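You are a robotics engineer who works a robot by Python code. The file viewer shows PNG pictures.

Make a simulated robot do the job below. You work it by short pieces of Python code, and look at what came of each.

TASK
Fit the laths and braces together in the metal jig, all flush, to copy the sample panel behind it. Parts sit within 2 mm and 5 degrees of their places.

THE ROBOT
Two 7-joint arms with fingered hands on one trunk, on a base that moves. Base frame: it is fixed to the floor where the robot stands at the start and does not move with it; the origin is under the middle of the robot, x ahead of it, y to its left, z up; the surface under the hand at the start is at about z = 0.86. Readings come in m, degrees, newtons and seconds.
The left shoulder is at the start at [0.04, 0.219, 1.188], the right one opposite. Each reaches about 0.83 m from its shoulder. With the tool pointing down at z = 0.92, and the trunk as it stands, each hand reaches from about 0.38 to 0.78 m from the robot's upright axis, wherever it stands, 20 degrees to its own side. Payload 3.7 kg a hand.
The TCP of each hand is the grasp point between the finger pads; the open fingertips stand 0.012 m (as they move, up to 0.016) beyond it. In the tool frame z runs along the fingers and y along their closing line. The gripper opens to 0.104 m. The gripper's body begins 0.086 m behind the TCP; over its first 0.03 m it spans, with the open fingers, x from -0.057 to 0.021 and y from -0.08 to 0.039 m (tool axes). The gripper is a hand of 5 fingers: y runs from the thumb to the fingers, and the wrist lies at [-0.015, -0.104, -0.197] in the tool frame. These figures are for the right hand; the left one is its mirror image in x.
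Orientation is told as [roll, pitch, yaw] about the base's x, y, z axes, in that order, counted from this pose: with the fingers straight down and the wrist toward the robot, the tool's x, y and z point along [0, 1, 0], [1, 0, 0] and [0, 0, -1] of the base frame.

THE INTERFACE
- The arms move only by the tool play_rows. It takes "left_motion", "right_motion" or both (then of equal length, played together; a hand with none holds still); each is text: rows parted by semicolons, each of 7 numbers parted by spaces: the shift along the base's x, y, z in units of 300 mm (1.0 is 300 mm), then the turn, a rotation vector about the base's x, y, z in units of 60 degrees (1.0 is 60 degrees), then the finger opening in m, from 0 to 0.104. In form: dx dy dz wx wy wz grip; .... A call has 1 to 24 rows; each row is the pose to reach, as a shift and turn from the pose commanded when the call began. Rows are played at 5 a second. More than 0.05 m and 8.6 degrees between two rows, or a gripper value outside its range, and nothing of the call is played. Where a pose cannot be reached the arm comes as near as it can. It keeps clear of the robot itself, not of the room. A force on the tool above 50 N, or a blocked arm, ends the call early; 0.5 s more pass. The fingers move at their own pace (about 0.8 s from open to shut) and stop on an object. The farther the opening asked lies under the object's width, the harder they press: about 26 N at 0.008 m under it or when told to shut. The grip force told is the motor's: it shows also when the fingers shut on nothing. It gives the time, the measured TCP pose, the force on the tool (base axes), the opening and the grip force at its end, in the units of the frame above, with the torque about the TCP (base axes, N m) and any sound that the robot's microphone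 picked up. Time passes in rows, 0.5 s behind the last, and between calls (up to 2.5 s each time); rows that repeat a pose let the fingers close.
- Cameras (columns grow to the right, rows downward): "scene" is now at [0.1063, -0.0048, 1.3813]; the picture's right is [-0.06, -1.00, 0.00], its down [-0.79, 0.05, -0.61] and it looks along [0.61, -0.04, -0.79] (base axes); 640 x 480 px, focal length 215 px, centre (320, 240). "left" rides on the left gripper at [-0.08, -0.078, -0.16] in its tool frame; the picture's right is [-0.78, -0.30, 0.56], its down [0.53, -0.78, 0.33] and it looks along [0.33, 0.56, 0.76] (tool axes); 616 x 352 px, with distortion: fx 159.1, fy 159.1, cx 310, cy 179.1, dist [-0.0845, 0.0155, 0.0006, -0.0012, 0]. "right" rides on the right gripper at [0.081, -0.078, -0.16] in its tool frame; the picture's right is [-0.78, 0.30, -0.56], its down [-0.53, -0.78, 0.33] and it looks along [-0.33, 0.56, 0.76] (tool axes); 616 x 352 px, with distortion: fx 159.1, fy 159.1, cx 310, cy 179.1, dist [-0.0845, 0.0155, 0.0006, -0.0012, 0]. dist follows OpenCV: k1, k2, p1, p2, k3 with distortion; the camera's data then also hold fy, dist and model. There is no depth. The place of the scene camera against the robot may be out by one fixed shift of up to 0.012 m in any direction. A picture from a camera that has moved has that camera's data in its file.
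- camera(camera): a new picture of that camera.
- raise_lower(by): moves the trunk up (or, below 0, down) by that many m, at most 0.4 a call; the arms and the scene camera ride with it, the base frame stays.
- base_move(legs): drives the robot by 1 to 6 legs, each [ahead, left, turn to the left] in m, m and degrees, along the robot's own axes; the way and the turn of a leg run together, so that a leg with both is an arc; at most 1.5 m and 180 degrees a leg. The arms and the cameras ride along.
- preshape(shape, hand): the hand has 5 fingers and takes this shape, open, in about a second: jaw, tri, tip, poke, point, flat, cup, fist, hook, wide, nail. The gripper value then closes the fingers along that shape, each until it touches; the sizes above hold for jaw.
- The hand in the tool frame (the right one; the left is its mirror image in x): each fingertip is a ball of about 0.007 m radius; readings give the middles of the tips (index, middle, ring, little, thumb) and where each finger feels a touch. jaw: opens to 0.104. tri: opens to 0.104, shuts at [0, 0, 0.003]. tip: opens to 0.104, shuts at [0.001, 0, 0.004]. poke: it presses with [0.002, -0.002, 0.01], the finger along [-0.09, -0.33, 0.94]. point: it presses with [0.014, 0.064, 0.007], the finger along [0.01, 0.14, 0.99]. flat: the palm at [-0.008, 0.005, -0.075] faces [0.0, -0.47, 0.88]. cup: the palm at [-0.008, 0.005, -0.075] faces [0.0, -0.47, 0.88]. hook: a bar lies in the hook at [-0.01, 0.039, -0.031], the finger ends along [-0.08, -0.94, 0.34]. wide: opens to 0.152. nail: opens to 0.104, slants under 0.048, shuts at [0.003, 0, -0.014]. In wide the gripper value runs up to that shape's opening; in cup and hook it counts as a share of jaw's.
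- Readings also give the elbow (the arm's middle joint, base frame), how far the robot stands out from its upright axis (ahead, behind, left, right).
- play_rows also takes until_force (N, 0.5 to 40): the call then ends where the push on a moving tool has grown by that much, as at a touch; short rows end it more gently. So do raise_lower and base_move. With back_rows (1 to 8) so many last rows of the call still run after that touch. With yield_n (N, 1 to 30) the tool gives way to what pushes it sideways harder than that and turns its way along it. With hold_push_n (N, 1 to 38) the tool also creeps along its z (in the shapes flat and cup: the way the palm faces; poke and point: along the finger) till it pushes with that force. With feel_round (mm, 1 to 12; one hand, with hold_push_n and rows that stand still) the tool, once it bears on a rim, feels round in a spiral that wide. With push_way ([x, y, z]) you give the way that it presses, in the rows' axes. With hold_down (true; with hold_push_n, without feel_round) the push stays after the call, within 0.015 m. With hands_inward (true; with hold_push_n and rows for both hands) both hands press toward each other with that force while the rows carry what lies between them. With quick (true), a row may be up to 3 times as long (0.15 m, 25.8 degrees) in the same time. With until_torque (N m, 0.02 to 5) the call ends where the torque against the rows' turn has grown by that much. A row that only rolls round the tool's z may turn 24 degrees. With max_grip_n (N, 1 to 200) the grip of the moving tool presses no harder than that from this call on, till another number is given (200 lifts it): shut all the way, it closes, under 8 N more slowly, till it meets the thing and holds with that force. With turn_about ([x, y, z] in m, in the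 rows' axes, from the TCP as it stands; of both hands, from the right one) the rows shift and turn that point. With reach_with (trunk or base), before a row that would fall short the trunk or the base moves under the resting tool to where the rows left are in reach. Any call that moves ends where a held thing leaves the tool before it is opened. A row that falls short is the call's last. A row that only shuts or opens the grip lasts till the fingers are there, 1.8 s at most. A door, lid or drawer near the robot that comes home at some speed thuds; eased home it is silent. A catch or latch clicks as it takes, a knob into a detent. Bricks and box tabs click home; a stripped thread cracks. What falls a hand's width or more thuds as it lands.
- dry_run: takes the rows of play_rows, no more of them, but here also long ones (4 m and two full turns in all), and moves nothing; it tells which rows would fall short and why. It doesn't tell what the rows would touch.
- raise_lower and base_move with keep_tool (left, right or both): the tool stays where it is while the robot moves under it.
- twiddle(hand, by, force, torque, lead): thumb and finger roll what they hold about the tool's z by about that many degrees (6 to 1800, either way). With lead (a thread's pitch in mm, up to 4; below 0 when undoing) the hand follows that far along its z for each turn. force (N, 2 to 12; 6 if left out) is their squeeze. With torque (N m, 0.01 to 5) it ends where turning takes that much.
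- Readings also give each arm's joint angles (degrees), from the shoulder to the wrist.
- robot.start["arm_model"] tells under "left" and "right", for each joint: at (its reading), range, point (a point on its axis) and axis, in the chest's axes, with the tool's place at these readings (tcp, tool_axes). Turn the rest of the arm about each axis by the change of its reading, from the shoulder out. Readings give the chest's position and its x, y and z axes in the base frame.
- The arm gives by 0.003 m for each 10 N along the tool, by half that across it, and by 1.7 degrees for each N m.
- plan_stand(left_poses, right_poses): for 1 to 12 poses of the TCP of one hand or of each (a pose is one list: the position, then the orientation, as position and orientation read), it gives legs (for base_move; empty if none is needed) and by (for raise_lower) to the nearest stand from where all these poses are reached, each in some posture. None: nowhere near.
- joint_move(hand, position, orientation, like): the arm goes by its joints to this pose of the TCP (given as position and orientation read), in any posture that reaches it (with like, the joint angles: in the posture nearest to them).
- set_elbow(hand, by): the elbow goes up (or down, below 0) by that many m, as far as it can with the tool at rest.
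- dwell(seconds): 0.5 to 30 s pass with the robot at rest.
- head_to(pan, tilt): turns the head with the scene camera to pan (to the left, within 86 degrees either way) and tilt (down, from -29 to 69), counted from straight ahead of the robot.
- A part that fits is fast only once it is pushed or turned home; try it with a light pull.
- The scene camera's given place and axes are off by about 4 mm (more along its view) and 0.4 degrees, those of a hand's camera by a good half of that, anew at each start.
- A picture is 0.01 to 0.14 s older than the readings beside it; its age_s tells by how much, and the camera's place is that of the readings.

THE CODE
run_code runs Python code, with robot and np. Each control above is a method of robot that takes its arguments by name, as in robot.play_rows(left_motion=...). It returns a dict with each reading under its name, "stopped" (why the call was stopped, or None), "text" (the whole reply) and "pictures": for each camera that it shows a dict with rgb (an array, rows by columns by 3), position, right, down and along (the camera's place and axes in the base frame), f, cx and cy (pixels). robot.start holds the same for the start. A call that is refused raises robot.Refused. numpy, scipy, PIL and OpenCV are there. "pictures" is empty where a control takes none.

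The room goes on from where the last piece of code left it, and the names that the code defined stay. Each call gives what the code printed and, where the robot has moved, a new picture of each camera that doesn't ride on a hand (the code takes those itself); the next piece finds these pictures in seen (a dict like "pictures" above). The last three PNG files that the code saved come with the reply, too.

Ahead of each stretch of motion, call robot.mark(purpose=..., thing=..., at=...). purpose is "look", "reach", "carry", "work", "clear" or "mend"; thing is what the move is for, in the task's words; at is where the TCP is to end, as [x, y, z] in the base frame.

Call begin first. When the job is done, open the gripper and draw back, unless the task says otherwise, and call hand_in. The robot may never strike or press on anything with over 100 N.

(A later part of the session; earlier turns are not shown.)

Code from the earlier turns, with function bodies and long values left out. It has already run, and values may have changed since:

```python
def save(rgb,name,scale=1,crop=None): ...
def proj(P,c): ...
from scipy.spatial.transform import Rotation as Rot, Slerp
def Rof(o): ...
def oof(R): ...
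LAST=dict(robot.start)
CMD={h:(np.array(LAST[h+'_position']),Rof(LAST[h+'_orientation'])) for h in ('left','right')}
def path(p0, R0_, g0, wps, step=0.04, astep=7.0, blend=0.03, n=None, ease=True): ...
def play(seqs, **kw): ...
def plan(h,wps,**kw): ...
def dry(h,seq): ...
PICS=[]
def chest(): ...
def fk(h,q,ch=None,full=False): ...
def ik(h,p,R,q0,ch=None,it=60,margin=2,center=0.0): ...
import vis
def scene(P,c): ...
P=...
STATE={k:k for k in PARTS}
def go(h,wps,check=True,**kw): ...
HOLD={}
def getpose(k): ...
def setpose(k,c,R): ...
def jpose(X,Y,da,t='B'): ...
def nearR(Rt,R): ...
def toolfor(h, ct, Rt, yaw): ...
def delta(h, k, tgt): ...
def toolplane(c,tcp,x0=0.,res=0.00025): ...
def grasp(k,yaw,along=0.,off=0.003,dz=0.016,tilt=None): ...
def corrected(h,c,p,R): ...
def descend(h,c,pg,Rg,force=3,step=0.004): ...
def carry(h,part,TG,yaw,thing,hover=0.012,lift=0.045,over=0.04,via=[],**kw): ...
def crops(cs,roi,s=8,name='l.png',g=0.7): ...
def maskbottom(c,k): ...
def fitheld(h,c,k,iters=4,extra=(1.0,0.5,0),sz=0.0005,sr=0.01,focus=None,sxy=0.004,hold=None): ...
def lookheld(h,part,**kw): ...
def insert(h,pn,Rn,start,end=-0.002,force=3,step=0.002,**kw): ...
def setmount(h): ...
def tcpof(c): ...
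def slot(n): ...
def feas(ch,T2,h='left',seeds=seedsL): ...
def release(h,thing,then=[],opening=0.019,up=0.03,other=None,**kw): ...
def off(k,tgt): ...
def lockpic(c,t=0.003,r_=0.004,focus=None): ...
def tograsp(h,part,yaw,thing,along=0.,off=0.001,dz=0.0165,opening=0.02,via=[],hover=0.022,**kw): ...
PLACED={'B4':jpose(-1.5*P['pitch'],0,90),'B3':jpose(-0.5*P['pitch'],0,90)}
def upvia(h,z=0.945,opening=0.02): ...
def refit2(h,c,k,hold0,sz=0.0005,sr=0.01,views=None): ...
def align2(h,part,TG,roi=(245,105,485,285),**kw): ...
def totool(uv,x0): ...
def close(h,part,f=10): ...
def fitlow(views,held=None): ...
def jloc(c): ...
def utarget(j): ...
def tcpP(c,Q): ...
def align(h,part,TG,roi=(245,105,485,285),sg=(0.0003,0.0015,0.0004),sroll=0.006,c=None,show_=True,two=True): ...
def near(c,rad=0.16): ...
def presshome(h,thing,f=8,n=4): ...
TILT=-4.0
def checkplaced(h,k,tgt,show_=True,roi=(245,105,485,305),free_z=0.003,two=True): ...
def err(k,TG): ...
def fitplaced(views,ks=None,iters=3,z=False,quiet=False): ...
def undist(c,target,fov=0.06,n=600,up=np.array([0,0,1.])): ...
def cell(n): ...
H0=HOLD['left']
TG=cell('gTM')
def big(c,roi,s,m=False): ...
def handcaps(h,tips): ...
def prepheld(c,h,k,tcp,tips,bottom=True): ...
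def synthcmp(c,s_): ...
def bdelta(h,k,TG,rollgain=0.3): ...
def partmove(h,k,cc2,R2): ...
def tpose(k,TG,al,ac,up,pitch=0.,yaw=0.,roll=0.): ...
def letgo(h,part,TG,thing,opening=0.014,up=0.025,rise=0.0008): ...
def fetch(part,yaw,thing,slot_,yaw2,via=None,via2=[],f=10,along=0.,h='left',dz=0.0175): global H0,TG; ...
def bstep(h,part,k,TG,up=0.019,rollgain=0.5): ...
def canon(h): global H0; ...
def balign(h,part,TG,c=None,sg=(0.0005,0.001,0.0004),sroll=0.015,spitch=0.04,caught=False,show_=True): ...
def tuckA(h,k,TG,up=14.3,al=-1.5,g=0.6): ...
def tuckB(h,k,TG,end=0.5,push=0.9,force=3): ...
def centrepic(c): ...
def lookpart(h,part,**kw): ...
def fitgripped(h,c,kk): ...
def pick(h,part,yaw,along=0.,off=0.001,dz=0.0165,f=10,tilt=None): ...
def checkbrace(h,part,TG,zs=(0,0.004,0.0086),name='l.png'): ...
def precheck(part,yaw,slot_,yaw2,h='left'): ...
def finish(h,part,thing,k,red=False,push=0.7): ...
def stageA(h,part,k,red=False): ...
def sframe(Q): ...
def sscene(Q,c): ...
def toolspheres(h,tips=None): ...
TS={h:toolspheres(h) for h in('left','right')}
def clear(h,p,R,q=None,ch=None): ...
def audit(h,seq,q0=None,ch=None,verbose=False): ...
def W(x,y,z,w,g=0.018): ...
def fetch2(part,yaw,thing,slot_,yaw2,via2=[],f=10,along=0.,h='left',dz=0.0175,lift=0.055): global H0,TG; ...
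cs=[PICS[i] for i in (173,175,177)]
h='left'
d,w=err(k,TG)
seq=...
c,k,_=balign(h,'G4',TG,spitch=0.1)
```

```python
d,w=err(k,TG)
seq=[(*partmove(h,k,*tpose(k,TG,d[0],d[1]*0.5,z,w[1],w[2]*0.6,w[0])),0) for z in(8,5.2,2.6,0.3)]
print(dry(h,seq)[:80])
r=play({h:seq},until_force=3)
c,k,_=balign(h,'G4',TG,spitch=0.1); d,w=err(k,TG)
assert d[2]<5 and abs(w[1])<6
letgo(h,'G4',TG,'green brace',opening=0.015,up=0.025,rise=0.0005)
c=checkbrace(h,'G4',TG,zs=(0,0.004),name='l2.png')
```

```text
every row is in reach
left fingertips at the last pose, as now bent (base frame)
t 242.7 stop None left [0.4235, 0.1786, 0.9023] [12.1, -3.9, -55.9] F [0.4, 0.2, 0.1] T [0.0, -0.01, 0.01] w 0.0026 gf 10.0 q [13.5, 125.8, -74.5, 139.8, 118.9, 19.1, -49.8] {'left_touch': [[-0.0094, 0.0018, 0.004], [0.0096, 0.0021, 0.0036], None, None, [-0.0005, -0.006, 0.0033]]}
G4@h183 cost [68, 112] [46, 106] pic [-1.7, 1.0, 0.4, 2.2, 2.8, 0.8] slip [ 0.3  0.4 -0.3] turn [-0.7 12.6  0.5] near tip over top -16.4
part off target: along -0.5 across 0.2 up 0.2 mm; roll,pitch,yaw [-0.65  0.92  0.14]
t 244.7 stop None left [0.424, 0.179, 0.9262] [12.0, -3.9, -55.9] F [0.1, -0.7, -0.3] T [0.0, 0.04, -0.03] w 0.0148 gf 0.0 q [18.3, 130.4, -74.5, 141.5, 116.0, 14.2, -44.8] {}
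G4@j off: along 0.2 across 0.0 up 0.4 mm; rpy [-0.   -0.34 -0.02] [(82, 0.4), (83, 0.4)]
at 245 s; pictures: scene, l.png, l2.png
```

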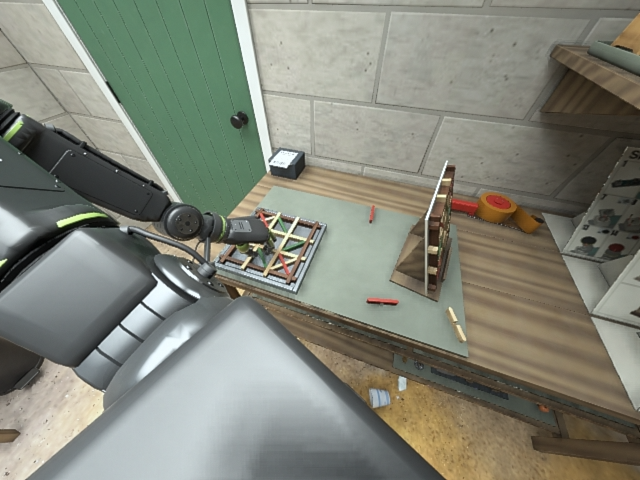

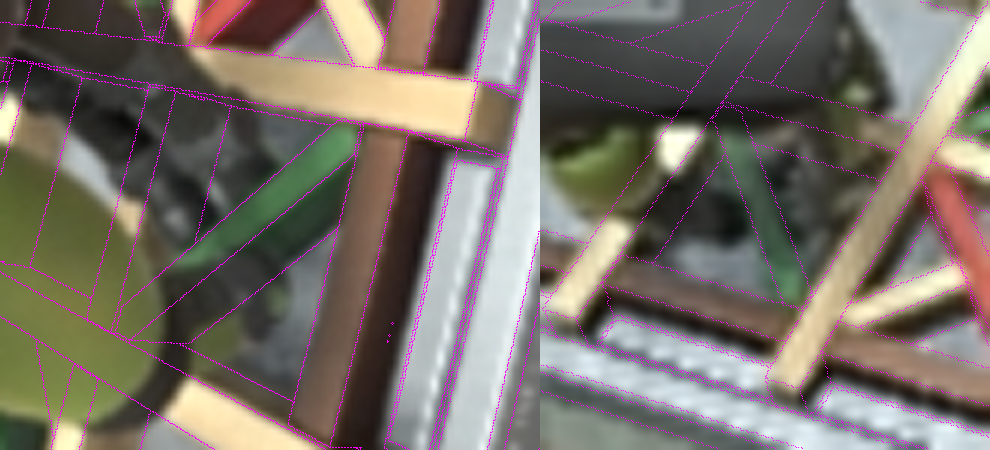

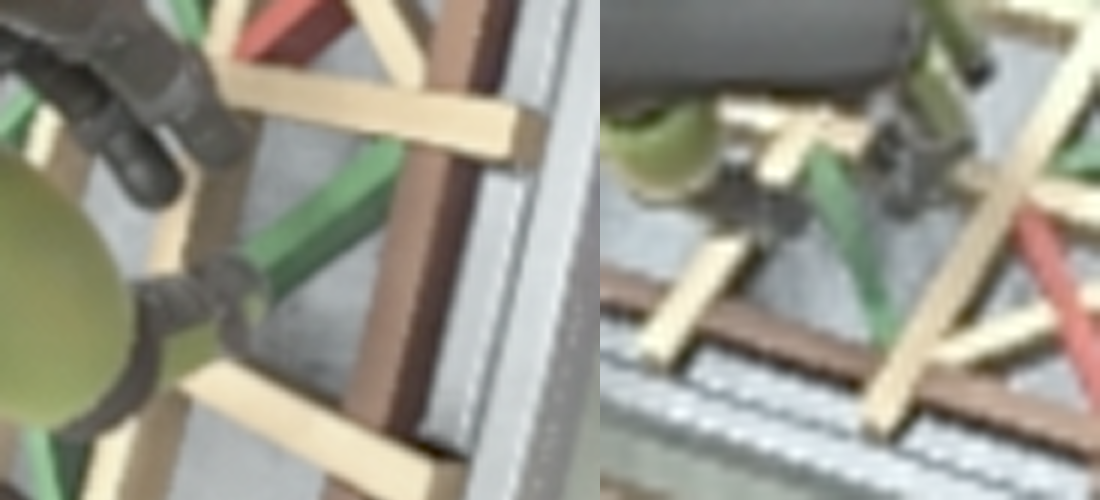

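```python
pg,Rg=grasp(STATE['W4'],-77,0,0,0.0172); print(pg,oof(Rg))
viaW=[W(0.422,0.16,0.945,-58),W(0.40,-0.02,0.942,-92),W(0.330,-0.17,0.932,-92),W(0.32,-0.26,0.930,-84)]
for pre in (0.04,):
    seq=plan(h,viaW+[(pg+[0,0,pre],Rg,0.018),(pg+[0,0,0.022],Rg,0.018),(pg,Rg,0.018)],blend=0.03)
    print(len(seq),dry(h,seq)[:100]); q=audit(h,seq,verbose=True)
ct,Rt=cell('wBL'); print(ct)
R2_=Rof([0,TILT,-54]); pt=ct+[0,0,0.009]
back=[(pg+[0,0,0.04],Rg,0)]+[(p,R,0) for p,R,g in viaW[:0:-1]]+[(pt+[0,0,0.045],R2_,0),(pt+[0,0,0.022],R2_,0),(pt,R2_,0)]
seq2=path(pg,Rg,0,back,blend=0.03); print(len(seq2)); audit(h,seq2,q0=q,verbose=True)
print(dry(h,seq+seq2)[:200])
```

```text
[ 0.33083898 -0.31811547  0.88966919] [-6.36110936e-15 -4.00000000e+00 -7.67838349e+01]
17 every row is in reach
left fingertips at the last pose, as now bent (base frame): [[0.325, -0.335, 0
[0.423 0.173 0.932] [ 0.299  0.569  0.345  0.534  1.145  0.25  -0.   ] [ 26. 129. -75. 139. 107.   5. -33.]
[0.422 0.159 0.941] [ 0.289  0.559  0.345  0.534  1.147  0.263 -0.   ] [ 53. 125. -84. 137. 109. -19. -34.]
[0.418 0.127 0.944] [ 0.259  0.535  0.345  0.534  1.148  0.262 -0.   ] [ 55. 120. -82. 137. 108. -24. -32.]
[0.414 0.092 0.944] [ 0.225  0.511  0.345  0.534  1.146  0.258 -0.   ] [ 53. 113. -77. 138. 103. -27. -28.]
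[0.409 0.057 0.943] [ 0.193  0.489  0.316  0.534  1.143  0.258 -0.   ] [ 51. 106. -72. 138.  99. -31. -24.]
[0.405 0.022 0.943] [ 0.164  0.464  0.283  0.519  1.14   0.262 -0.   ] [ 51.  98. -67. 137.  95. -36. -21.]
[ 0.399 -0.014  0.942] [ 0.134  0.432  0.247  0.485  1.136  0.268 -0.   ] [ 51.  89. -64. 136.  92. -42. -18.]
[ 0.387 -0.049  0.94 ] [ 0.111  0.403  0.212  0.453  1.132  0.265 -0.   ] [ 51.  80. -63. 136.  84. -46. -10.]
[ 0.371 -0.083  0.938] [ 0.087  0.377  0.18   0.423  1.123  0.26  -0.   ] [ 52.  72. -63. 137.  75. -51.   1.]
[ 0.355 -0.117  0.936] [ 0.059  0.354  0.148  0.393  1.098  0.26  -0.   ] [ 53.  63. -64. 137.  67. -56.  10.]
[ 0.339 -0.151  0.933] [ 0.037  0.333  0.118  0.363  1.076  0.265 -0.   ] [ 54.  54. -66. 136.  61. -61.  16.]
[ 0.329 -0.187  0.932] [ 0.027  0.313  0.088  0.333  1.06   0.278 -0.   ] [ 55.  45. -68. 134.  55. -65.  23.]
[ 0.324 -0.224  0.931] [ 0.021  0.292  0.062  0.302  1.052  0.298 -0.   ] [ 57.  37. -70. 129.  50. -69.  29.]
[ 0.322 -0.261  0.93 ] [ 0.028  0.263  0.041  0.272  1.049  0.322 -0.   ] [ 59.  30. -72. 124.  46. -71.  35.]
[ 0.327 -0.299  0.929] [ 0.033  0.235  0.028  0.242  1.051  0.351 -0.   ] [ 62.  23. -74. 118.  43. -72.  39.]
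[ 0.331 -0.318  0.907] [ 0.033  0.232  0.023  0.238  1.042  0.373 -0.   ] [ 60.  20. -76. 112.  39. -70.  41.]
[ 0.331 -0.318  0.89 ] [ 0.029  0.242  0.023  0.247  1.035  0.377 -0.   ] [ 59.  20. -78. 111.  37. -68.  41.]
min clearance hand-sample 0.021 hand-room 0.232 arm-sample 0.023 arm-room 0.238 arm z 1.04 wrist dist 0.250 ikerr -0.0000
[0.4336101  0.24590373 0.89289501]
18
[ 0.331 -0.318  0.911] [ 0.034  0.23   0.022  0.236  1.048  0.372 -0.   ] [ 62.  20. -77. 113.  40. -70.  42.]
[ 0.326 -0.29   0.93 ] [ 0.032  0.241  0.03   0.248  1.062  0.344 -0.   ] [ 64.  25. -76. 119.  44. -70.  40.]
[ 0.322 -0.252  0.93 ] [ 0.026  0.27   0.045  0.278  1.067  0.315 -0.   ] [ 63.  32. -76. 126.  47. -68.  36.]
[ 0.325 -0.214  0.931] [ 0.021  0.298  0.068  0.309  1.076  0.292 -0.   ] [ 63.  41. -76. 131.  52. -64.  31.]
[ 0.331 -0.176  0.932] [ 0.029  0.318  0.096  0.341  1.087  0.274 -0.   ] [ 62.  49. -75. 135.  57. -60.  24.]
[ 0.344 -0.14   0.934] [ 0.043  0.339  0.127  0.372  1.103  0.263 -0.   ] [ 61.  58. -73. 137.  63. -55.  17.]
[ 0.36  -0.106  0.936] [ 0.068  0.361  0.158  0.402  1.121  0.259 -0.   ] [ 59.  67. -71. 138.  69. -51.   8.]
[ 0.376 -0.071  0.939] [ 0.097  0.386  0.191  0.433  1.129  0.261 -0.   ] [ 58.  75. -70. 137.  78. -47.  -2.]
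[ 0.392 -0.036  0.941] [ 0.118  0.413  0.224  0.464  1.134  0.268 -0.   ] [ 56.  83. -68. 136.  88. -44. -14.]
[0.402 0.001 0.942] [ 0.145  0.445  0.261  0.499  1.138  0.269 -0.   ] [ 53.  92. -68. 136.  95. -40. -22.]
[0.407 0.039 0.943] [ 0.178  0.478  0.298  0.534  1.141  0.265 -0.   ] [ 52. 101. -69. 136. 101. -35. -28.]
[0.412 0.077 0.944] [ 0.211  0.502  0.334  0.534  1.144  0.267 -0.   ] [ 52. 109. -74. 136. 108. -31. -35.]
[0.417 0.115 0.944] [ 0.246  0.526  0.345  0.534  1.146  0.273 -0.   ] [ 57. 116. -81. 135. 115. -30. -43.]
[0.422 0.153 0.945] [ 0.283  0.554  0.345  0.534  1.147  0.284 -0.   ] [ 64. 121. -88. 132. 118. -32. -48.]
[0.427 0.191 0.946] [ 0.321  0.583  0.345  0.534  1.146  0.299 -0.   ] [ 71. 126. -93. 129. 120. -36. -50.]
[0.431 0.229 0.946] [ 0.359  0.613  0.345  0.534  1.145  0.316 -0.   ] [ 76. 130. -96. 125. 120. -39. -51.]
[0.434 0.246 0.919] [ 0.371  0.625  0.345  0.534  1.119  0.33  -0.   ] [  80.  130. -103.  122.  119.  -37.  -53.]
[0.434 0.246 0.902] [ 0.369  0.625  0.345  0.534  1.103  0.335 -0.   ] [  81.  129. -107.  121.  117.  -35.  -55.]
min clearance hand-sample 0.021 hand-room 0.230 arm-sample 0.022 arm-room 0.236 arm z 1.05 wrist dist 0.259 ikerr -0.0000
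every row is in reach
left fingertips at the last pose, as now bent (base frame): [[0.435, 0.229, 0.899], [0.45, 0.239, 0.899], [0.447, 0.269, 0.957], [0.455, 0.277, 0.963], [0.425, 0.258, 0.898]]
at 245 s; pictures: scene
```

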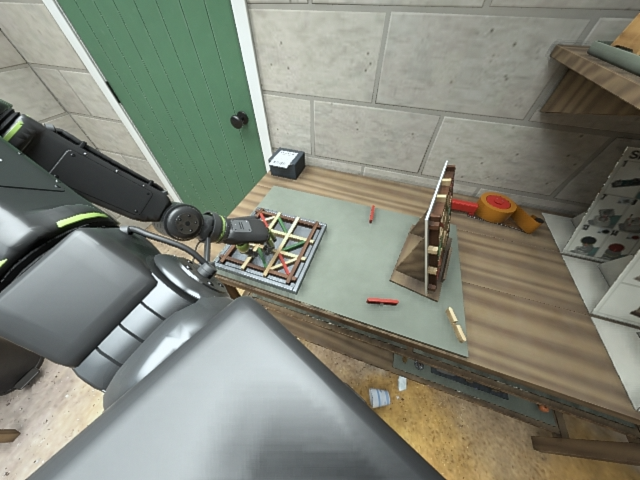

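```python
ch=chest()
for q0 in ([30,20,-45,120,25,-85,25],[43,25,-62,120,32,-78,33],[60,20,-76,112,39,-70,41],[80,25,-100,112,45,-60,50]):
    for dz in (0,0.04):
        q,e=ik('left',pg+[0,0,dz],Rg,np.array(q0,float),ch,center=0.0); pts=fk('left',q,ch,True)[2]
        print(q.round(),round(e,4),clear('left',pg+[0,0,dz],Rg,q,ch).round(3),'elbow',pts[3].round(3),'wrist',pts[5].round(3))
```

```text
[ 36.  10. -53. 111.  27. -82.  18.] 0.0002 [0.029 0.242 0.031 0.255 0.941] elbow [0.342 0.058 0.941] wrist [ 0.318 -0.2    1.079]
[ 40.   8. -51. 114.  29. -89.  20.] 0.0 [0.036 0.22  0.029 0.232 0.955] elbow [0.353 0.041 0.955] wrist [ 0.318 -0.2    1.119]
[ 46.  16. -64. 111.  32. -76.  30.] 0.0001 [0.029 0.242 0.027 0.252 0.982] elbow [0.388 0.068 0.982] wrist [ 0.318 -0.2    1.079]
[ 50.  15. -62. 114.  36. -81.  31.] 0.0001 [0.036 0.22  0.026 0.23  0.998] elbow [0.399 0.055 0.998] wrist [ 0.318 -0.2    1.119]
[ 58.  20. -77. 111.  37. -69.  41.] 0.0 [0.029 0.242 0.023 0.248 1.033] elbow [0.425 0.07  1.033] wrist [ 0.318 -0.2    1.079]
[ 63.  20. -75. 114.  41. -73.  41.] 0.0 [0.036 0.22  0.021 0.226 1.052] elbow [0.434 0.062 1.052] wrist [ 0.318 -0.2    1.119]
[ 76.  21. -97. 111.  41. -57.  57.] 0.0 [0.029 0.242 0.017 0.241 1.083] elbow [0.455 0.057 1.115] wrist [ 0.318 -0.2    1.079]
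[ 81.  22. -94. 114.  46. -60.  56.] 0.0 [0.036 0.22  0.016 0.221 1.121] elbow [0.46  0.056 1.14 ] wrist [ 0.318 -0.2    1.119]
at 245 s; pictures: none, as the robot has not moved
```

```python
print(dry(h,seq)); print({k:v for k,v in LAST.items() if 'elbow' in k})
q=np.array([42.7, 27.3, -63.9, 125.7, 31.7, -77.7, 33.0]); print(fk('left',q,ch,True)[2][3])
```

```text
every row is in reach
left fingertips at the last pose, as now bent (base frame): [[0.325, -0.335, 0.887], [0.343, -0.331, 0.887], [0.352, -0.302, 0.944], [0.362, -0.298, 0.951], [0.327, -0.303, 0.886]]
{'left_elbow': [0.236, 0.3656, 1.3665], 'right_elbow': [-0.0882, -0.5798, 1.2011]}
[0.39366879 0.13145288 0.98121079]
at 245 s; pictures: scene
```

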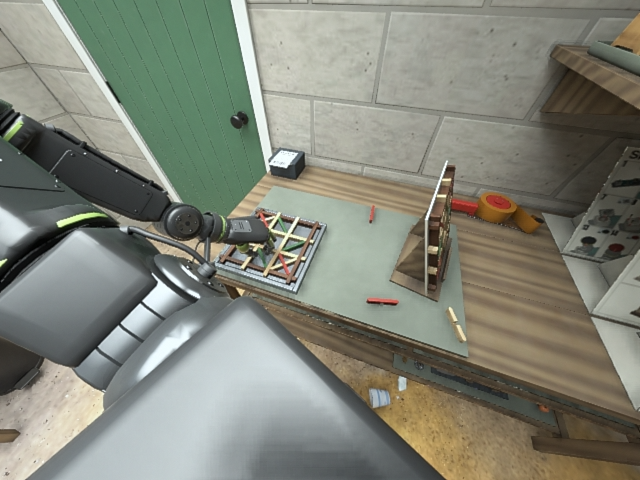

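```python
pg,Rg=grasp(STATE['W4'],-77,0,0,0.0172)
seq=plan(h,viaW+[(pg+[0,0,0.04],Rg,0.018),(pg+[0,0,0.022],Rg,0.018)],blend=0.03)
robot.mark(purpose='reach',thing='wood brace',at=pg.round(4).tolist())
i=next(i for i,s in enumerate(seq) if s[0][1]<-0.14)
r=play({h:seq[:i+1]}); print(LAST['left_elbow'])
qq=audit(h,seq[i+1:]); 
q=np.array(LAST['left_joint angles'])
for s in seq[i+1:]+[(pg,Rg,0)]: q,e=ik(h,s[0],s[1],q,chest(),center=0.0)
ez=fk(h,q,chest(),True)[2][3]; print('predicted elbow',ez.round(3),q.round())
assert ez[2]>0.972 and not r['stopped']
r=play({h:seq[i+1:]}); print(LAST['left_elbow'])
c=lookpart('left','W4')
save(vis.overlay(c,P,scene,(200,40,560,352),3),'l.png')
```

```text
t 247.4 stop None left [0.3353, -0.163, 0.9323] [0.4, -3.9, -91.4] F [0.3, 0.0, -0.7] T [0.0, 0.01, 0.02] w 0.0173 gf 0.1 q [43.7, 47.6, -54.5, 137.1, 57.1, -69.8, 14.5] {}
[0.4089, 0.2298, 1.0319]
min clearance hand-sample 0.023 hand-room 0.225 arm-sample 0.023 arm-room 0.233 arm z 1.02 wrist dist 0.281 ikerr -0.0000
predicted elbow [0.393 0.068 0.985] [ 47.  17. -65. 112.  33. -76.  31.]
t 249.6 stop None left [0.3308, -0.3183, 0.9125] [0.2, -4.1, -76.9] F [-0.4, -0.6, 0.0] T [0.0, -0.03, -0.03] w 0.0173 gf 0.1 q [49.1, 16.5, -63.8, 114.2, 34.3, -79.1, 31.2] {}
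[0.3992, 0.0624, 0.9914]
('W4', 0.3316, -0.3184, 13.56) moved [ 0.77 -0.33  0.34]
at 250 s; pictures: scene, l.png
```

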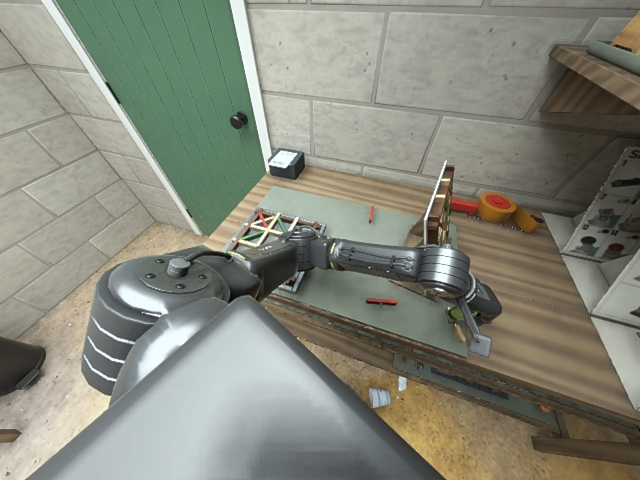

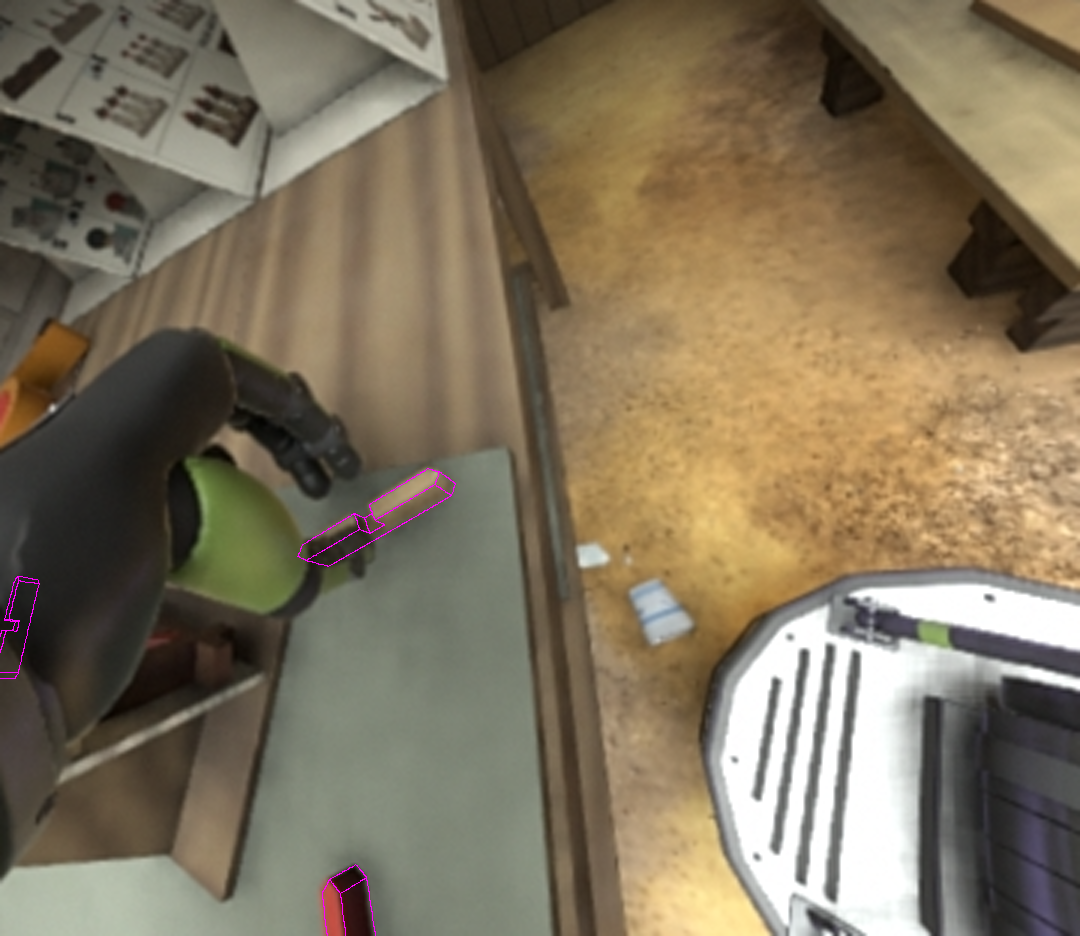

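```python
for kk in ('W1@h108','W1@h109','W2@h140','W2@h141','R1@h120','R3@h160','G3@h150'):
    v=PICS[int(kk.split('@h')[1])]; p,R=v['tcp']; cc,RR=getpose(kk); print(kk,(R.T@(cc-p)*1000).round(1),np.round(v['tips'][[0,1,4]] if isinstance(v['tips'],np.ndarray) else np.array(v['tips'])[[0,1,4]],4).tolist())
```

```text
W1@h108 [-0.3 -3.6 11.3] [[-0.0083, 0.0072, 0.0036], [0.0092, 0.0055, 0.0045], [0.0002, -0.0118, 0.0022]]
W1@h109 [ 1.2 -3.   9.8] [[-0.0094, 0.0086, 0.0041], [0.0092, 0.0055, 0.0045], [0.0005, -0.01, 0.0027]]
W2@h140 [ 1.6 -3.3  8. ] [[-0.008, 0.0072, 0.0031], [0.0088, 0.0068, 0.0031], [-0.0004, -0.0046, 0.0009]]
W2@h141 [ 1.5 -2.5  8.5] [[-0.0072, 0.0057, 0.0032], [0.0083, 0.0069, 0.0031], [-0.0004, -0.0046, 0.0009]]
R1@h120 [-0.1 -0.4  8.3] [[-0.0086, 0.0086, 0.0037], [0.0093, 0.0084, 0.0036], [0.0, -0.0099, 0.0029]]
R3@h160 [ 0.5 -1.5  9.4] [[-0.0089, 0.0088, 0.0044], [0.0084, 0.0093, 0.0038], [-0.0008, -0.0104, 0.0029]]
G3@h150 [ 0.  -0.8  9. ] [[-0.0091, 0.0063, 0.0052], [0.0086, 0.0091, 0.0046], [0.0, -0.0107, 0.0034]]
at 250 s; pictures: none, as the robot has not moved
```

```python
backW=[(p,R,0) for p,R,g in viaW[:0:-1]]
c,k,_=fetch2('W4',-77,'wood brace','wBL',-54,via2=backW,lift=0.042,dz=0.0172)
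```

```text
('W4', 0.3316, -0.3185, 13.5) moved [ 0.02 -0.04 -0.06]
part cost 17
t 251.2 stop None left [0.3324, -0.3179, 0.8896] [0.2, -4.0, -76.5] F [-0.3, 0.1, -0.5] T [-0.02, -0.01, 0.04] w 0.0173 gf 0.0 q [47.6, 17.2, -65.8, 112.5, 32.1, -76.0, 31.6] {}
t 252.7 stop None left [0.3316, -0.3202, 0.8895] [0.2, -4.0, -76.5] F [-0.2, -0.2, 0.3] T [0.0, 0.01, -0.02] w 0.0024 gf 10.1 q [47.6, 17.2, -65.8, 112.6, 32.2, -76.0, 31.6] {'left_mean force': [-0.03, 0.21, 0.48], 'left_touch': [[-0.0088, 0.0011, 0.0038], [0.009, 0.0008, 0.0042], None, None, [0.0012, -0.0065, 0.0039]], 'right_mean force': [0.09, 0.01, -0.14]}
gripped; in tool [-0.2 -4.2  8.4] yaw in tool 0.7 cost 30
t 257.2 stop None left [0.4348, 0.2435, 0.9232] [0.6, -4.0, -54.8] F [0.7, 0.1, -0.3] T [-0.01, 0.03, 0.02] w 0.0025 gf 9.9 q [61.3, 128.8, -95.6, 123.1, 136.4, -27.7, -67.9] {'left_touch': [[-0.0091, 0.0015, 0.0043], [0.009, 0.0012, 0.0037], None, None, [0.0012, -0.0063, 0.0037]]}
W4@h190 cost [60, 108] [80, 86] pic [-0.1, 1.0, -0.0, 2.3, 2.6, -0.9] slip [-0.3 -0.5  0. ] turn [-6.7 -2.3 -0.2] near tip over top 3.5
part off target: along 0.2 across 0.9 up 22.4 mm; roll,pitch,yaw [-6.58 -2.59 -0.3 ]
at 257 s; pictures: scene, l0.png, l.png
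```

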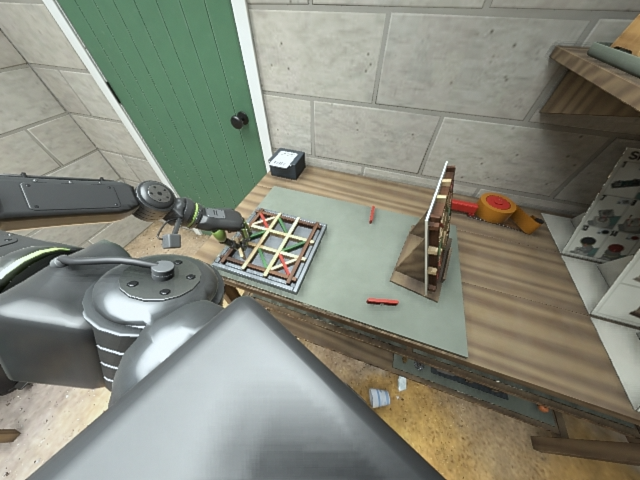

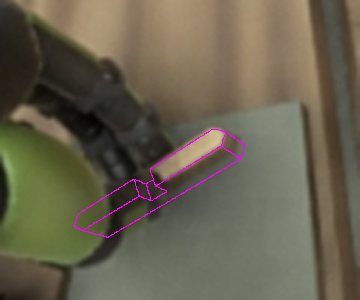

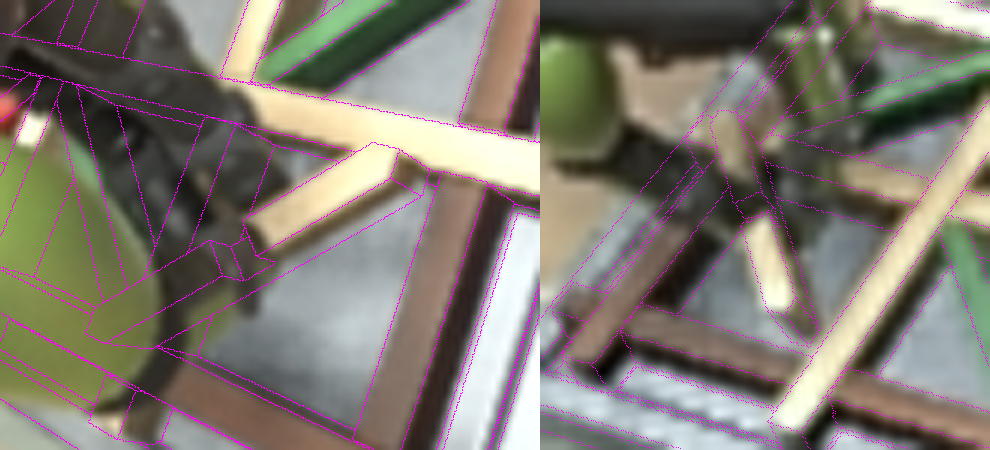

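```python
Hs=HOLD['left']; res=[]
for r0 in (0,-10,-20):
    t,Rr=Hs; gl=H0[1].T@(np.array([0,H0[0][1],0.0035])-H0[0])
    R2=Rr@Rot.from_euler('x',r0,degrees=True).as_matrix(); HOLD['left']=(t+Rr@gl-R2@gl,R2)
    c,k,_=balign('left','W4',TG,c=c,sroll=0.4,sg=(0.0007,0.002,0.001)); res.append((c['last']['cost']+c['partner']['last']['cost'],HOLD['left']))
HOLD['left']=min(res,key=lambda a:a[0])[1]
c,k,_=balign('left','W4',TG,c=c,sroll=0.4,sg=(0.0007,0.002,0.001))
uv=proj(getpose(k)[0],vis.fixed(c['partner'],P)).round().astype(int)
save(np.concatenate([big(c,(295,180,355,230),9),big(c['partner'],(uv[0]-22,uv[1]-22,uv[0]+23,uv[1]+23),10)],1),'l2.png')
```

```text
W4@h190 cost [60, 108] [48, 83] pic [-0.0, 1.3, -0.2, 1.3, 2.7, -1.2] slip [ 0.1 -0.4 -0.3] turn [-15.7  -2.8   0.1] near tip over top 4.0
part off target: along 0.7 across 0.0 up 22.9 mm; roll,pitch,yaw [-15.65  -3.04  -0.04]
W4@h190 cost [61, 108] [48, 83] pic [-0.0, 1.4, -0.2, 1.0, 2.7, -1.3] slip [ 0.2 -0.4 -0.3] turn [-15.8  -2.8   0.1] near tip over top 3.9
part off target: along 0.8 across 0.0 up 22.8 mm; roll,pitch,yaw [-15.68  -3.    -0.05]
W4@h190 cost [62, 108] [48, 83] pic [0.0, 1.4, -0.2, 1.0, 2.8, -1.4] slip [ 0.1 -0.4 -0.4] turn [-15.8  -2.8   0.1] near tip over top 4.0
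part off target: along 0.8 across 0.0 up 22.9 mm; roll,pitch,yaw [-15.68  -3.03  -0.06]
W4@h190 cost [60, 107] [48, 84] pic [-0.0, 1.4, -0.2, 1.0, 2.7, -1.3] slip [ 0.2 -0.4 -0.3] turn [-15.8  -2.8   0.1] near tip over top 3.9
part off target: along 0.8 across 0.0 up 22.8 mm; roll,pitch,yaw [-15.68  -3.03  -0.05]
at 257 s; pictures: l.png, l2.png
```

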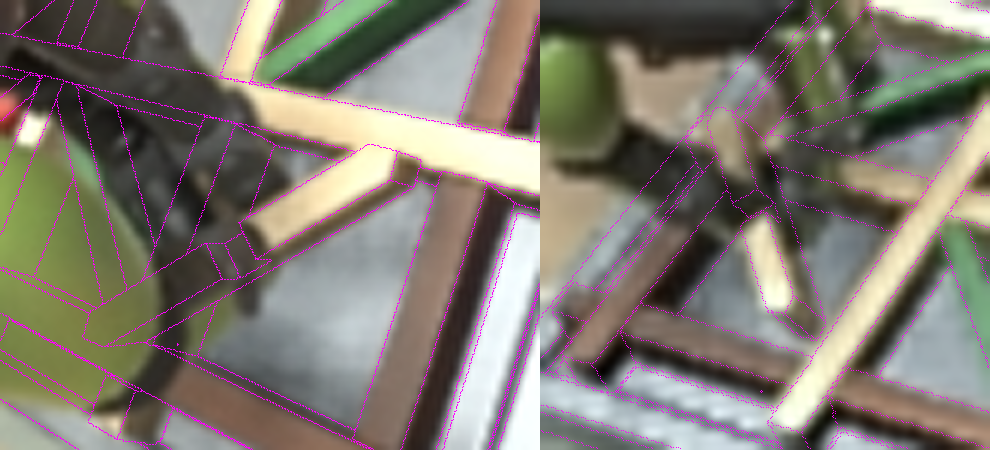

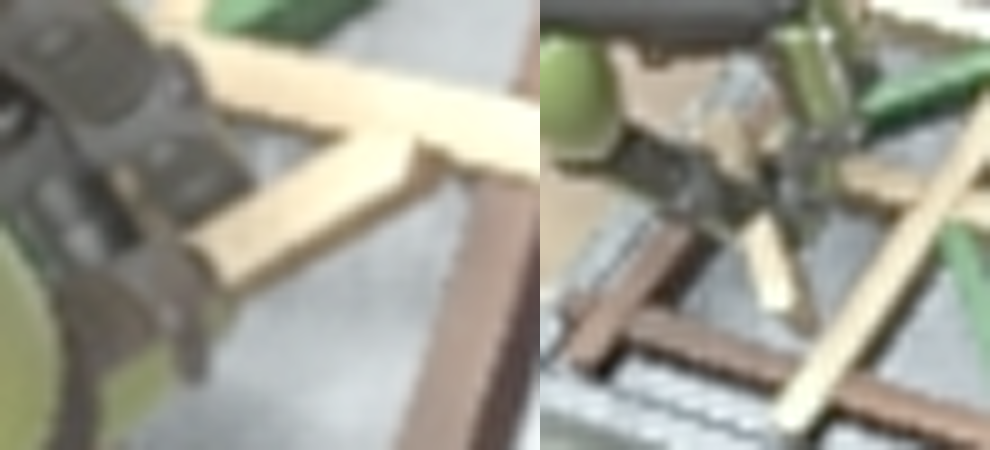

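```python
d,w=err(k,TG)
for ro in (0,-3):
    seq=[(*partmove(h,k,*tpose(k,TG,al,0,z,pt,0,r_)),0) for al,z,pt,r_ in((0,22.3,-2,-10),(-0.8,21.5,-1,ro-3),(-1.2,20.5,-0.6,ro),(-1.5,13.8,-0.6,ro),(0,0.3,-0.6,ro))]
    print(dry(h,seq)[:260]); print(seq[-1][0].round(4),oof(seq[-1][1]).round(1)); audit(h,seq,verbose=True)
print(TS['left'].round(4))
```

```text
every row is in reach
left fingertips at the last pose, as now bent (base frame): [[0.432, 0.232, 0.896], [0.447, 0.242, 0.896], [0.463, 0.251, 0.964], [0.473, 0.258, 0.969], [0.433, 0.246, 0.899]]
[0.4367 0.2411 0.9001] [ -2.4  11.5 -54.8]
[0.436 0.242 0.923] [ 0.366  0.619  0.344  0.533  1.138  0.328 -0.   ] [ 59. 126. -91. 123. 125. -31. -53.]
[0.436 0.241 0.922] [ 0.362  0.615  0.344  0.533  1.146  0.327 -0.   ] [ 54. 123. -84. 123. 116. -35. -40.]
[0.436 0.24  0.92 ] [ 0.36   0.614  0.344  0.533  1.148  0.328 -0.   ] [ 54. 121. -82. 123. 111. -39. -34.]
[0.435 0.24  0.914] [ 0.359  0.614  0.344  0.533  1.141  0.329 -0.   ] [ 56. 121. -85. 123. 110. -39. -33.]
[0.437 0.241 0.9  ] [ 0.359  0.614  0.344  0.533  1.129  0.333 -0.   ] [ 56. 119. -87. 122. 108. -37. -34.]
min clearance hand-sample 0.359 hand-room 0.614 arm-sample 0.344 arm-room 0.533 arm z 1.13 wrist dist 0.327 ikerr -0.0000
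every row is in reach
left fingertips at the last pose, as now bent (base frame): [[0.432, 0.232, 0.897], [0.447, 0.242, 0.896], [0.461, 0.254, 0.964], [0.471, 0.261, 0.969], [0.433, 0.247, 0.899]]
[0.4365 0.2414 0.9003] [ -2.3   8.5 -54.9]
[0.436 0.242 0.923] [ 0.366  0.619  0.344  0.533  1.138  0.328 -0.   ] [ 59. 126. -91. 123. 125. -31. -53.]
[0.436 0.241 0.922] [ 0.363  0.617  0.344  0.533  1.142  0.328 -0.   ] [ 59. 124. -88. 123. 118. -35. -44.]
[0.435 0.241 0.921] [ 0.362  0.615  0.344  0.533  1.144  0.329 -0.   ] [ 59. 123. -87. 123. 114. -38. -38.]
[0.435 0.241 0.914] [ 0.36   0.615  0.344  0.533  1.138  0.33  -0.   ] [ 60. 122. -89. 122. 112. -38. -38.]
[0.436 0.241 0.9  ] [ 0.36   0.615  0.344  0.533  1.125  0.334 -0.   ] [ 61. 120. -92. 121. 111. -36. -38.]
min clearance hand-sample 0.360 hand-room 0.615 arm-sample 0.344 arm-room 0.533 arm z 1.12 wrist dist 0.328 ikerr -0.0000
[[ 0.     -0.017   0.003   0.008 ]
 [ 0.     -0.02   -0.0043  0.008 ]
 [ 0.     -0.023  -0.0117  0.008 ]
 [ 0.     -0.026  -0.019   0.008 ]
 [ 0.     -0.026  -0.019   0.01  ]
 [ 0.     -0.0272 -0.0277  0.01  ]
 [ 0.     -0.0283 -0.0363  0.01  ]
 [ 0.     -0.0295 -0.045   0.01  ]
 [ 0.     -0.0295 -0.045   0.018 ]
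 [ 0.     -0.028  -0.0567  0.018 ]
 [ 0.     -0.0265 -0.0683  0.018 ]
 [ 0.     -0.025  -0.08    0.018 ]
 [-0.0088  0.017   0.004   0.0075]
 [-0.0088  0.022   0.001   0.0075]
 [-0.0088  0.027  -0.002   0.0075]
 [-0.0088  0.032  -0.005   0.0075]
 [-0.0088  0.032  -0.005   0.0085]
 [-0.0088  0.038  -0.0113  0.0085]
 [-0.0088  0.044  -0.0177  0.0085]
 [-0.0088  0.05   -0.024   0.0085]
 [-0.0088  0.05   -0.024   0.01  ]
 [-0.0088  0.0433 -0.04    0.01  ]
 [-0.0088  0.0367 -0.056   0.01  ]
 [-0.0088  0.03   -0.072   0.01  ]
 [ 0.0085  0.017   0.004   0.0075]
 [ 0.0085  0.022   0.001   0.0075]
 [ 0.0085  0.027  -0.002   0.0075]
 [ 0.0085  0.032  -0.005   0.0075]
 [ 0.0085  0.032  -0.005   0.0085]
 [ 0.0085  0.038  -0.0113  0.0085]
 [ 0.0085  0.044  -0.0177  0.0085]
 [ 0.0085  0.05   -0.024   0.0085]
 [ 0.0085  0.05   -0.024   0.01  ]
 [ 0.0085  0.0433 -0.04    0.01  ]
 [ 0.0085  0.0367 -0.056   0.01  ]
 [ 0.0085  0.03   -0.072   0.01  ]
 [ 0.025  -0.007  -0.056   0.01  ]
 [ 0.025   0.0047 -0.0543  0.01  ]
 [ 0.025   0.0163 -0.0527  0.01  ]
 [ 0.025   0.028  -0.051   0.01  ]
 [ 0.025   0.028  -0.051   0.01  ]
 [ 0.025   0.027  -0.0607  0.01  ]
 [ 0.025   0.026  -0.0703  0.01  ]
 [ 0.025   0.025  -0.08    0.01  ]
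 [ 0.037  -0.008  -0.062   0.01  ]
 [ 0.037   0.0037 -0.0603  0.01  ]
 [ 0.037   0.0153 -0.0587  0.01  ]
 [ 0.037   0.027  -0.057   0.01  ]
 [ 0.037   0.027  -0.057   0.01  ]
 [ 0.037   0.0263 -0.0647  0.01  ]
 [ 0.037   0.0257 -0.0723  0.01  ]
 [ 0.037   0.025  -0.08    0.01  ]
 [-0.002   0.02   -0.082   0.02  ]
 [-0.002   0.0017 -0.0913  0.02  ]
 [-0.002  -0.0167 -0.1007  0.02  ]
 [-0.002  -0.035  -0.11    0.02  ]
 [ 0.018   0.02   -0.082   0.02  ]
 [ 0.018   0.0017 -0.0913  0.02  ]
 [ 0.018  -0.0167 -0.1007  0.02  ]
 [ 0.018  -0.035  -0.11    0.02  ]
 [ 0.038   0.02   -0.082   0.02  ]
 [ 0.038   0.0017 -0.0913  0.02  ]
 [ 0.038  -0.0167 -0.1007  0.02  ]
 [ 0.038  -0.035  -0.11    0.02  ]
 [ 0.015  -0.042  -0.115   0.041 ]
 [ 0.015  -0.0517 -0.1277  0.041 ]
 [ 0.015  -0.0613 -0.1403  0.041 ]
 [ 0.015  -0.071  -0.153   0.041 ]
 [ 0.0149 -0.1045 -0.1972  0.062 ]
 [ 0.0149 -0.1045 -0.1972  0.062 ]
 [ 0.0149 -0.1045 -0.1972  0.062 ]
 [ 0.0149 -0.1045 -0.1972  0.062 ]
 [-0.084  -0.0832 -0.1675  0.028 ]
 [-0.084  -0.0832 -0.1675  0.028 ]
 [-0.084  -0.0832 -0.1675  0.028 ]
 [-0.084  -0.0832 -0.1675  0.028 ]
 [-0.084  -0.0832 -0.1675  0.018 ]
 [-0.051  -0.0788 -0.1633  0.018 ]
 [-0.018  -0.0744 -0.1592  0.018 ]
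 [ 0.015  -0.07   -0.155   0.018 ]]
at 257 s; pictures: scene
```

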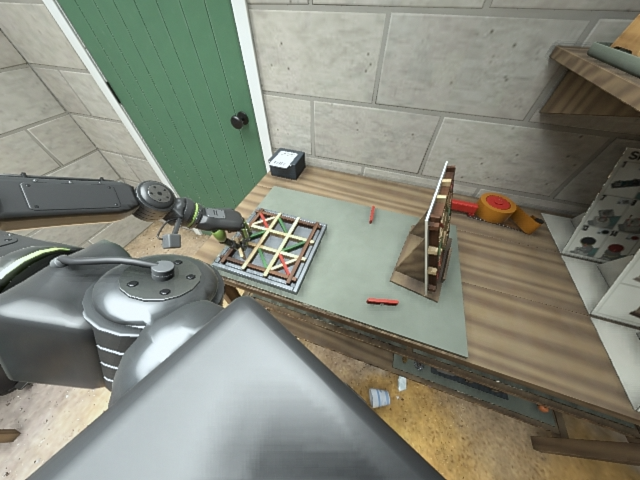

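```python
H0=HOLD['left']
seq=[(*partmove(h,k,*tpose(k,TG,al,0,z,pt,0,r_)),0) for al,z,pt,r_ in((0.3,22.5,-2.4,-11),(-0.6,21.7,-1.4,-5),(-1.2,20.8,-0.6,-0.5))]
robot.mark(purpose='carry',thing='wood brace',at=(seq[-1][0]-[0,0,0.02]).round(4).tolist())
r=play({h:seq})
c,k,_=balign('left','W4',TG,sroll=0.1)
```

```text
t 258.3 stop None left [0.4354, 0.241, 0.9212] [-2.2, 11.3, -54.7] F [-0.2, 0.1, 0.6] T [-0.01, -0.02, -0.02] w 0.0025 gf 9.9 q [33.8, 124.5, -73.1, 123.2, 126.8, -27.4, -46.0] {'left_touch': [[-0.0093, 0.0008, 0.0037], [0.0086, 0.0, 0.0042], None, None, [0.001, -0.0058, 0.0042]]}
W4@h192 cost [68, 113] [64, 86] pic [0.3, 0.3, -0.5, -1.0, 2.2, -1.3] slip [-0.7 -0.1  0.2] turn [ 1.5  2.2 -0.8] near tip over top 3.7
part off target: along -1.2 across -0.6 up 19.7 mm; roll,pitch,yaw [ 1.03  1.83 -0.56]
at 258 s; pictures: scene, l.png
```

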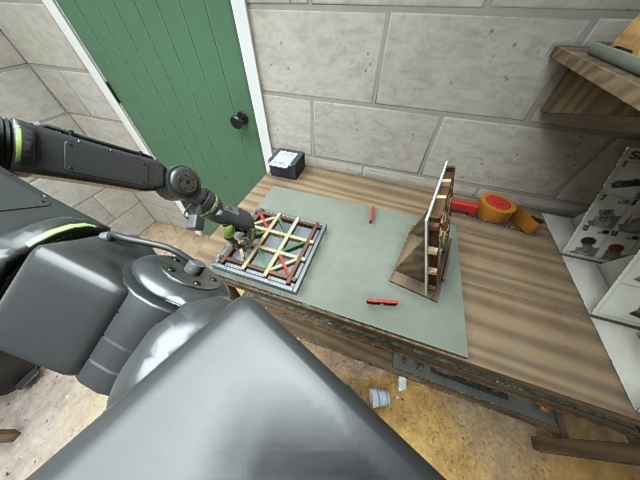

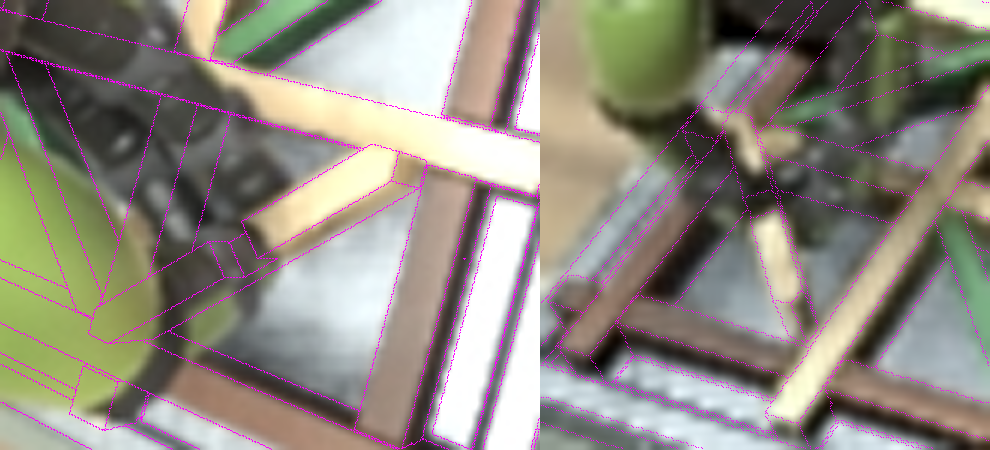

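```python
r=tuckA('left',k,TG,g=0.2,up=14.0,al=-1.6)
c,k,_=balign('left','W4',TG,caught=True,sroll=0.06)
```

```text
t 259.6 stop None left [0.4358, 0.2405, 0.9151] [-1.8, 10.9, -54.5] F [1.2, 0.9, -0.1] T [0.0, 0.0, -0.01] w 0.0019 gf 10.3 q [33.6, 124.1, -74.1, 123.5, 126.0, -25.8, -46.0] {'left_touch': [[-0.0075, -0.0005, 0.0041], [0.0087, 0.0001, 0.0042], None, None, [0.0015, -0.0064, 0.0043]]}
W4@h194 cost [58, 113] [56, 121] pic [1.1, 2.0, 0.1, 0.8, 3.5, -2.7] slip [-1.1  0.1  0.4] turn [ 0.8  4.6 -1.1] near tip over top -0.2
part off target: along -2.1 across 0.3 up 14.5 mm; roll,pitch,yaw [ 0.08  3.83 -0.93]
at 260 s; pictures: scene, l.png
```

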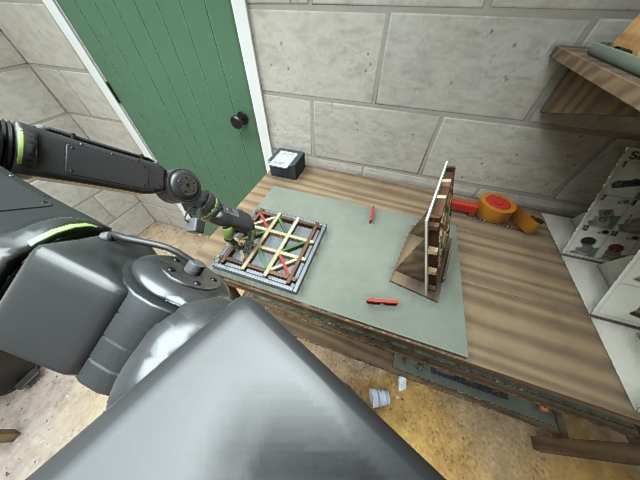

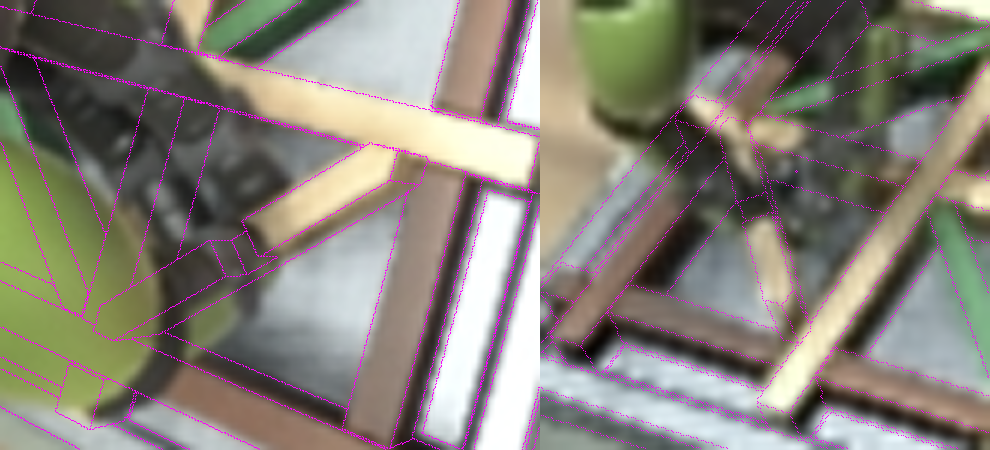

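```python
r=tuckB('left',k,TG,end=10.5,push=1.0)
c,k,_=balign('left','W4',TG,spitch=0.1,sroll=0.06)
```

```text
t 260.9 stop None left [0.4387, 0.2419, 0.9107] [0.4, 10.7, -53.6] F [-1.0, -0.9, 0.4] T [-0.02, 0.02, -0.01] w 0.001 gf 8.8 q [31.6, 124.5, -74.0, 124.6, 123.4, -21.9, -44.1] {'left_touch': [[-0.007, 0.0002, 0.0041], [0.0095, 0.0004, 0.005], None, None, [0.0008, -0.0063, 0.0034]]}
W4@h196 cost [63, 111] [62, 119] pic [1.1, 0.1, -0.6, -0.4, 7.7, -2.2] slip [-0.9 -0.5  0.7] turn [ 0.2  4.2 -2. ] near tip over top -6.4
part off target: along -0.2 across 0.2 up 9.9 mm; roll,pitch,yaw [-0.48  1.42 -1.37]
at 261 s; pictures: scene, l.png
```

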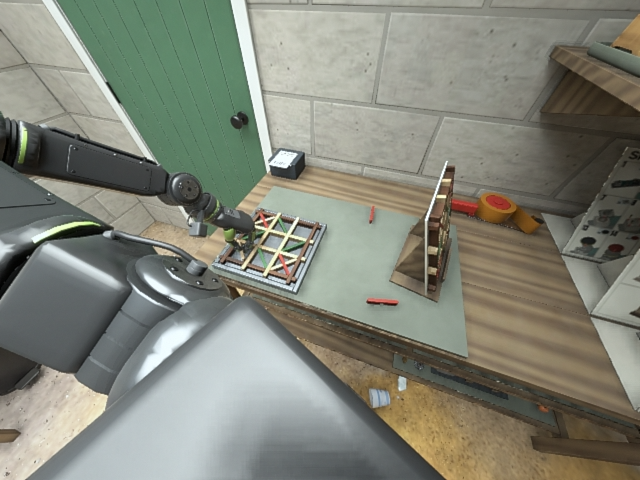

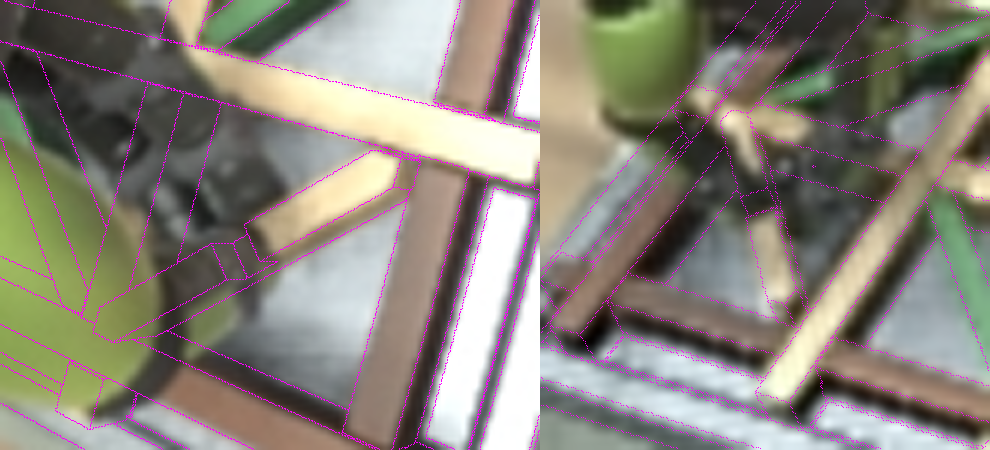

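```python
p,R=CMD[h]; robot.mark(purpose='clear',thing='wood brace',at=(p+[0,0,0.017]).round(4).tolist())
Rn=lambda pt: Rof([0,pt,-53.6])
r=play({h:[(p+[0,0,0.0005],R,0.013),(p+[0,0,0.0025],Rn(9),0.014),(p+[0,0,0.010],Rn(4),0.015),(p+[0,0,0.017],Rn(0),0.015)]})
STATE['W4']='W4@j'; setpose('W4@j',*TG); PLACED['W4']=TG
c=checkbrace(h,'W4',TG,zs=(0,0.004,0.0086),name='l2.png')
```

```text
t 262.8 stop None left [0.4372, 0.2426, 0.9288] [0.5, -0.2, -53.6] F [0.4, 0.4, -0.9] T [0.0, 0.02, 0.0] w 0.0153 gf 0.0 q [53.1, 128.1, -88.9, 124.2, 133.6, -25.8, -60.8] {}
W4@j off: along -0.8 across -0.7 up 13.9 mm; rpy [-0.01 -4.18 -0.25] [(176, 13.9), (177, 12.1), (181, 2.0)]
at 263 s; pictures: scene, l2.png
```

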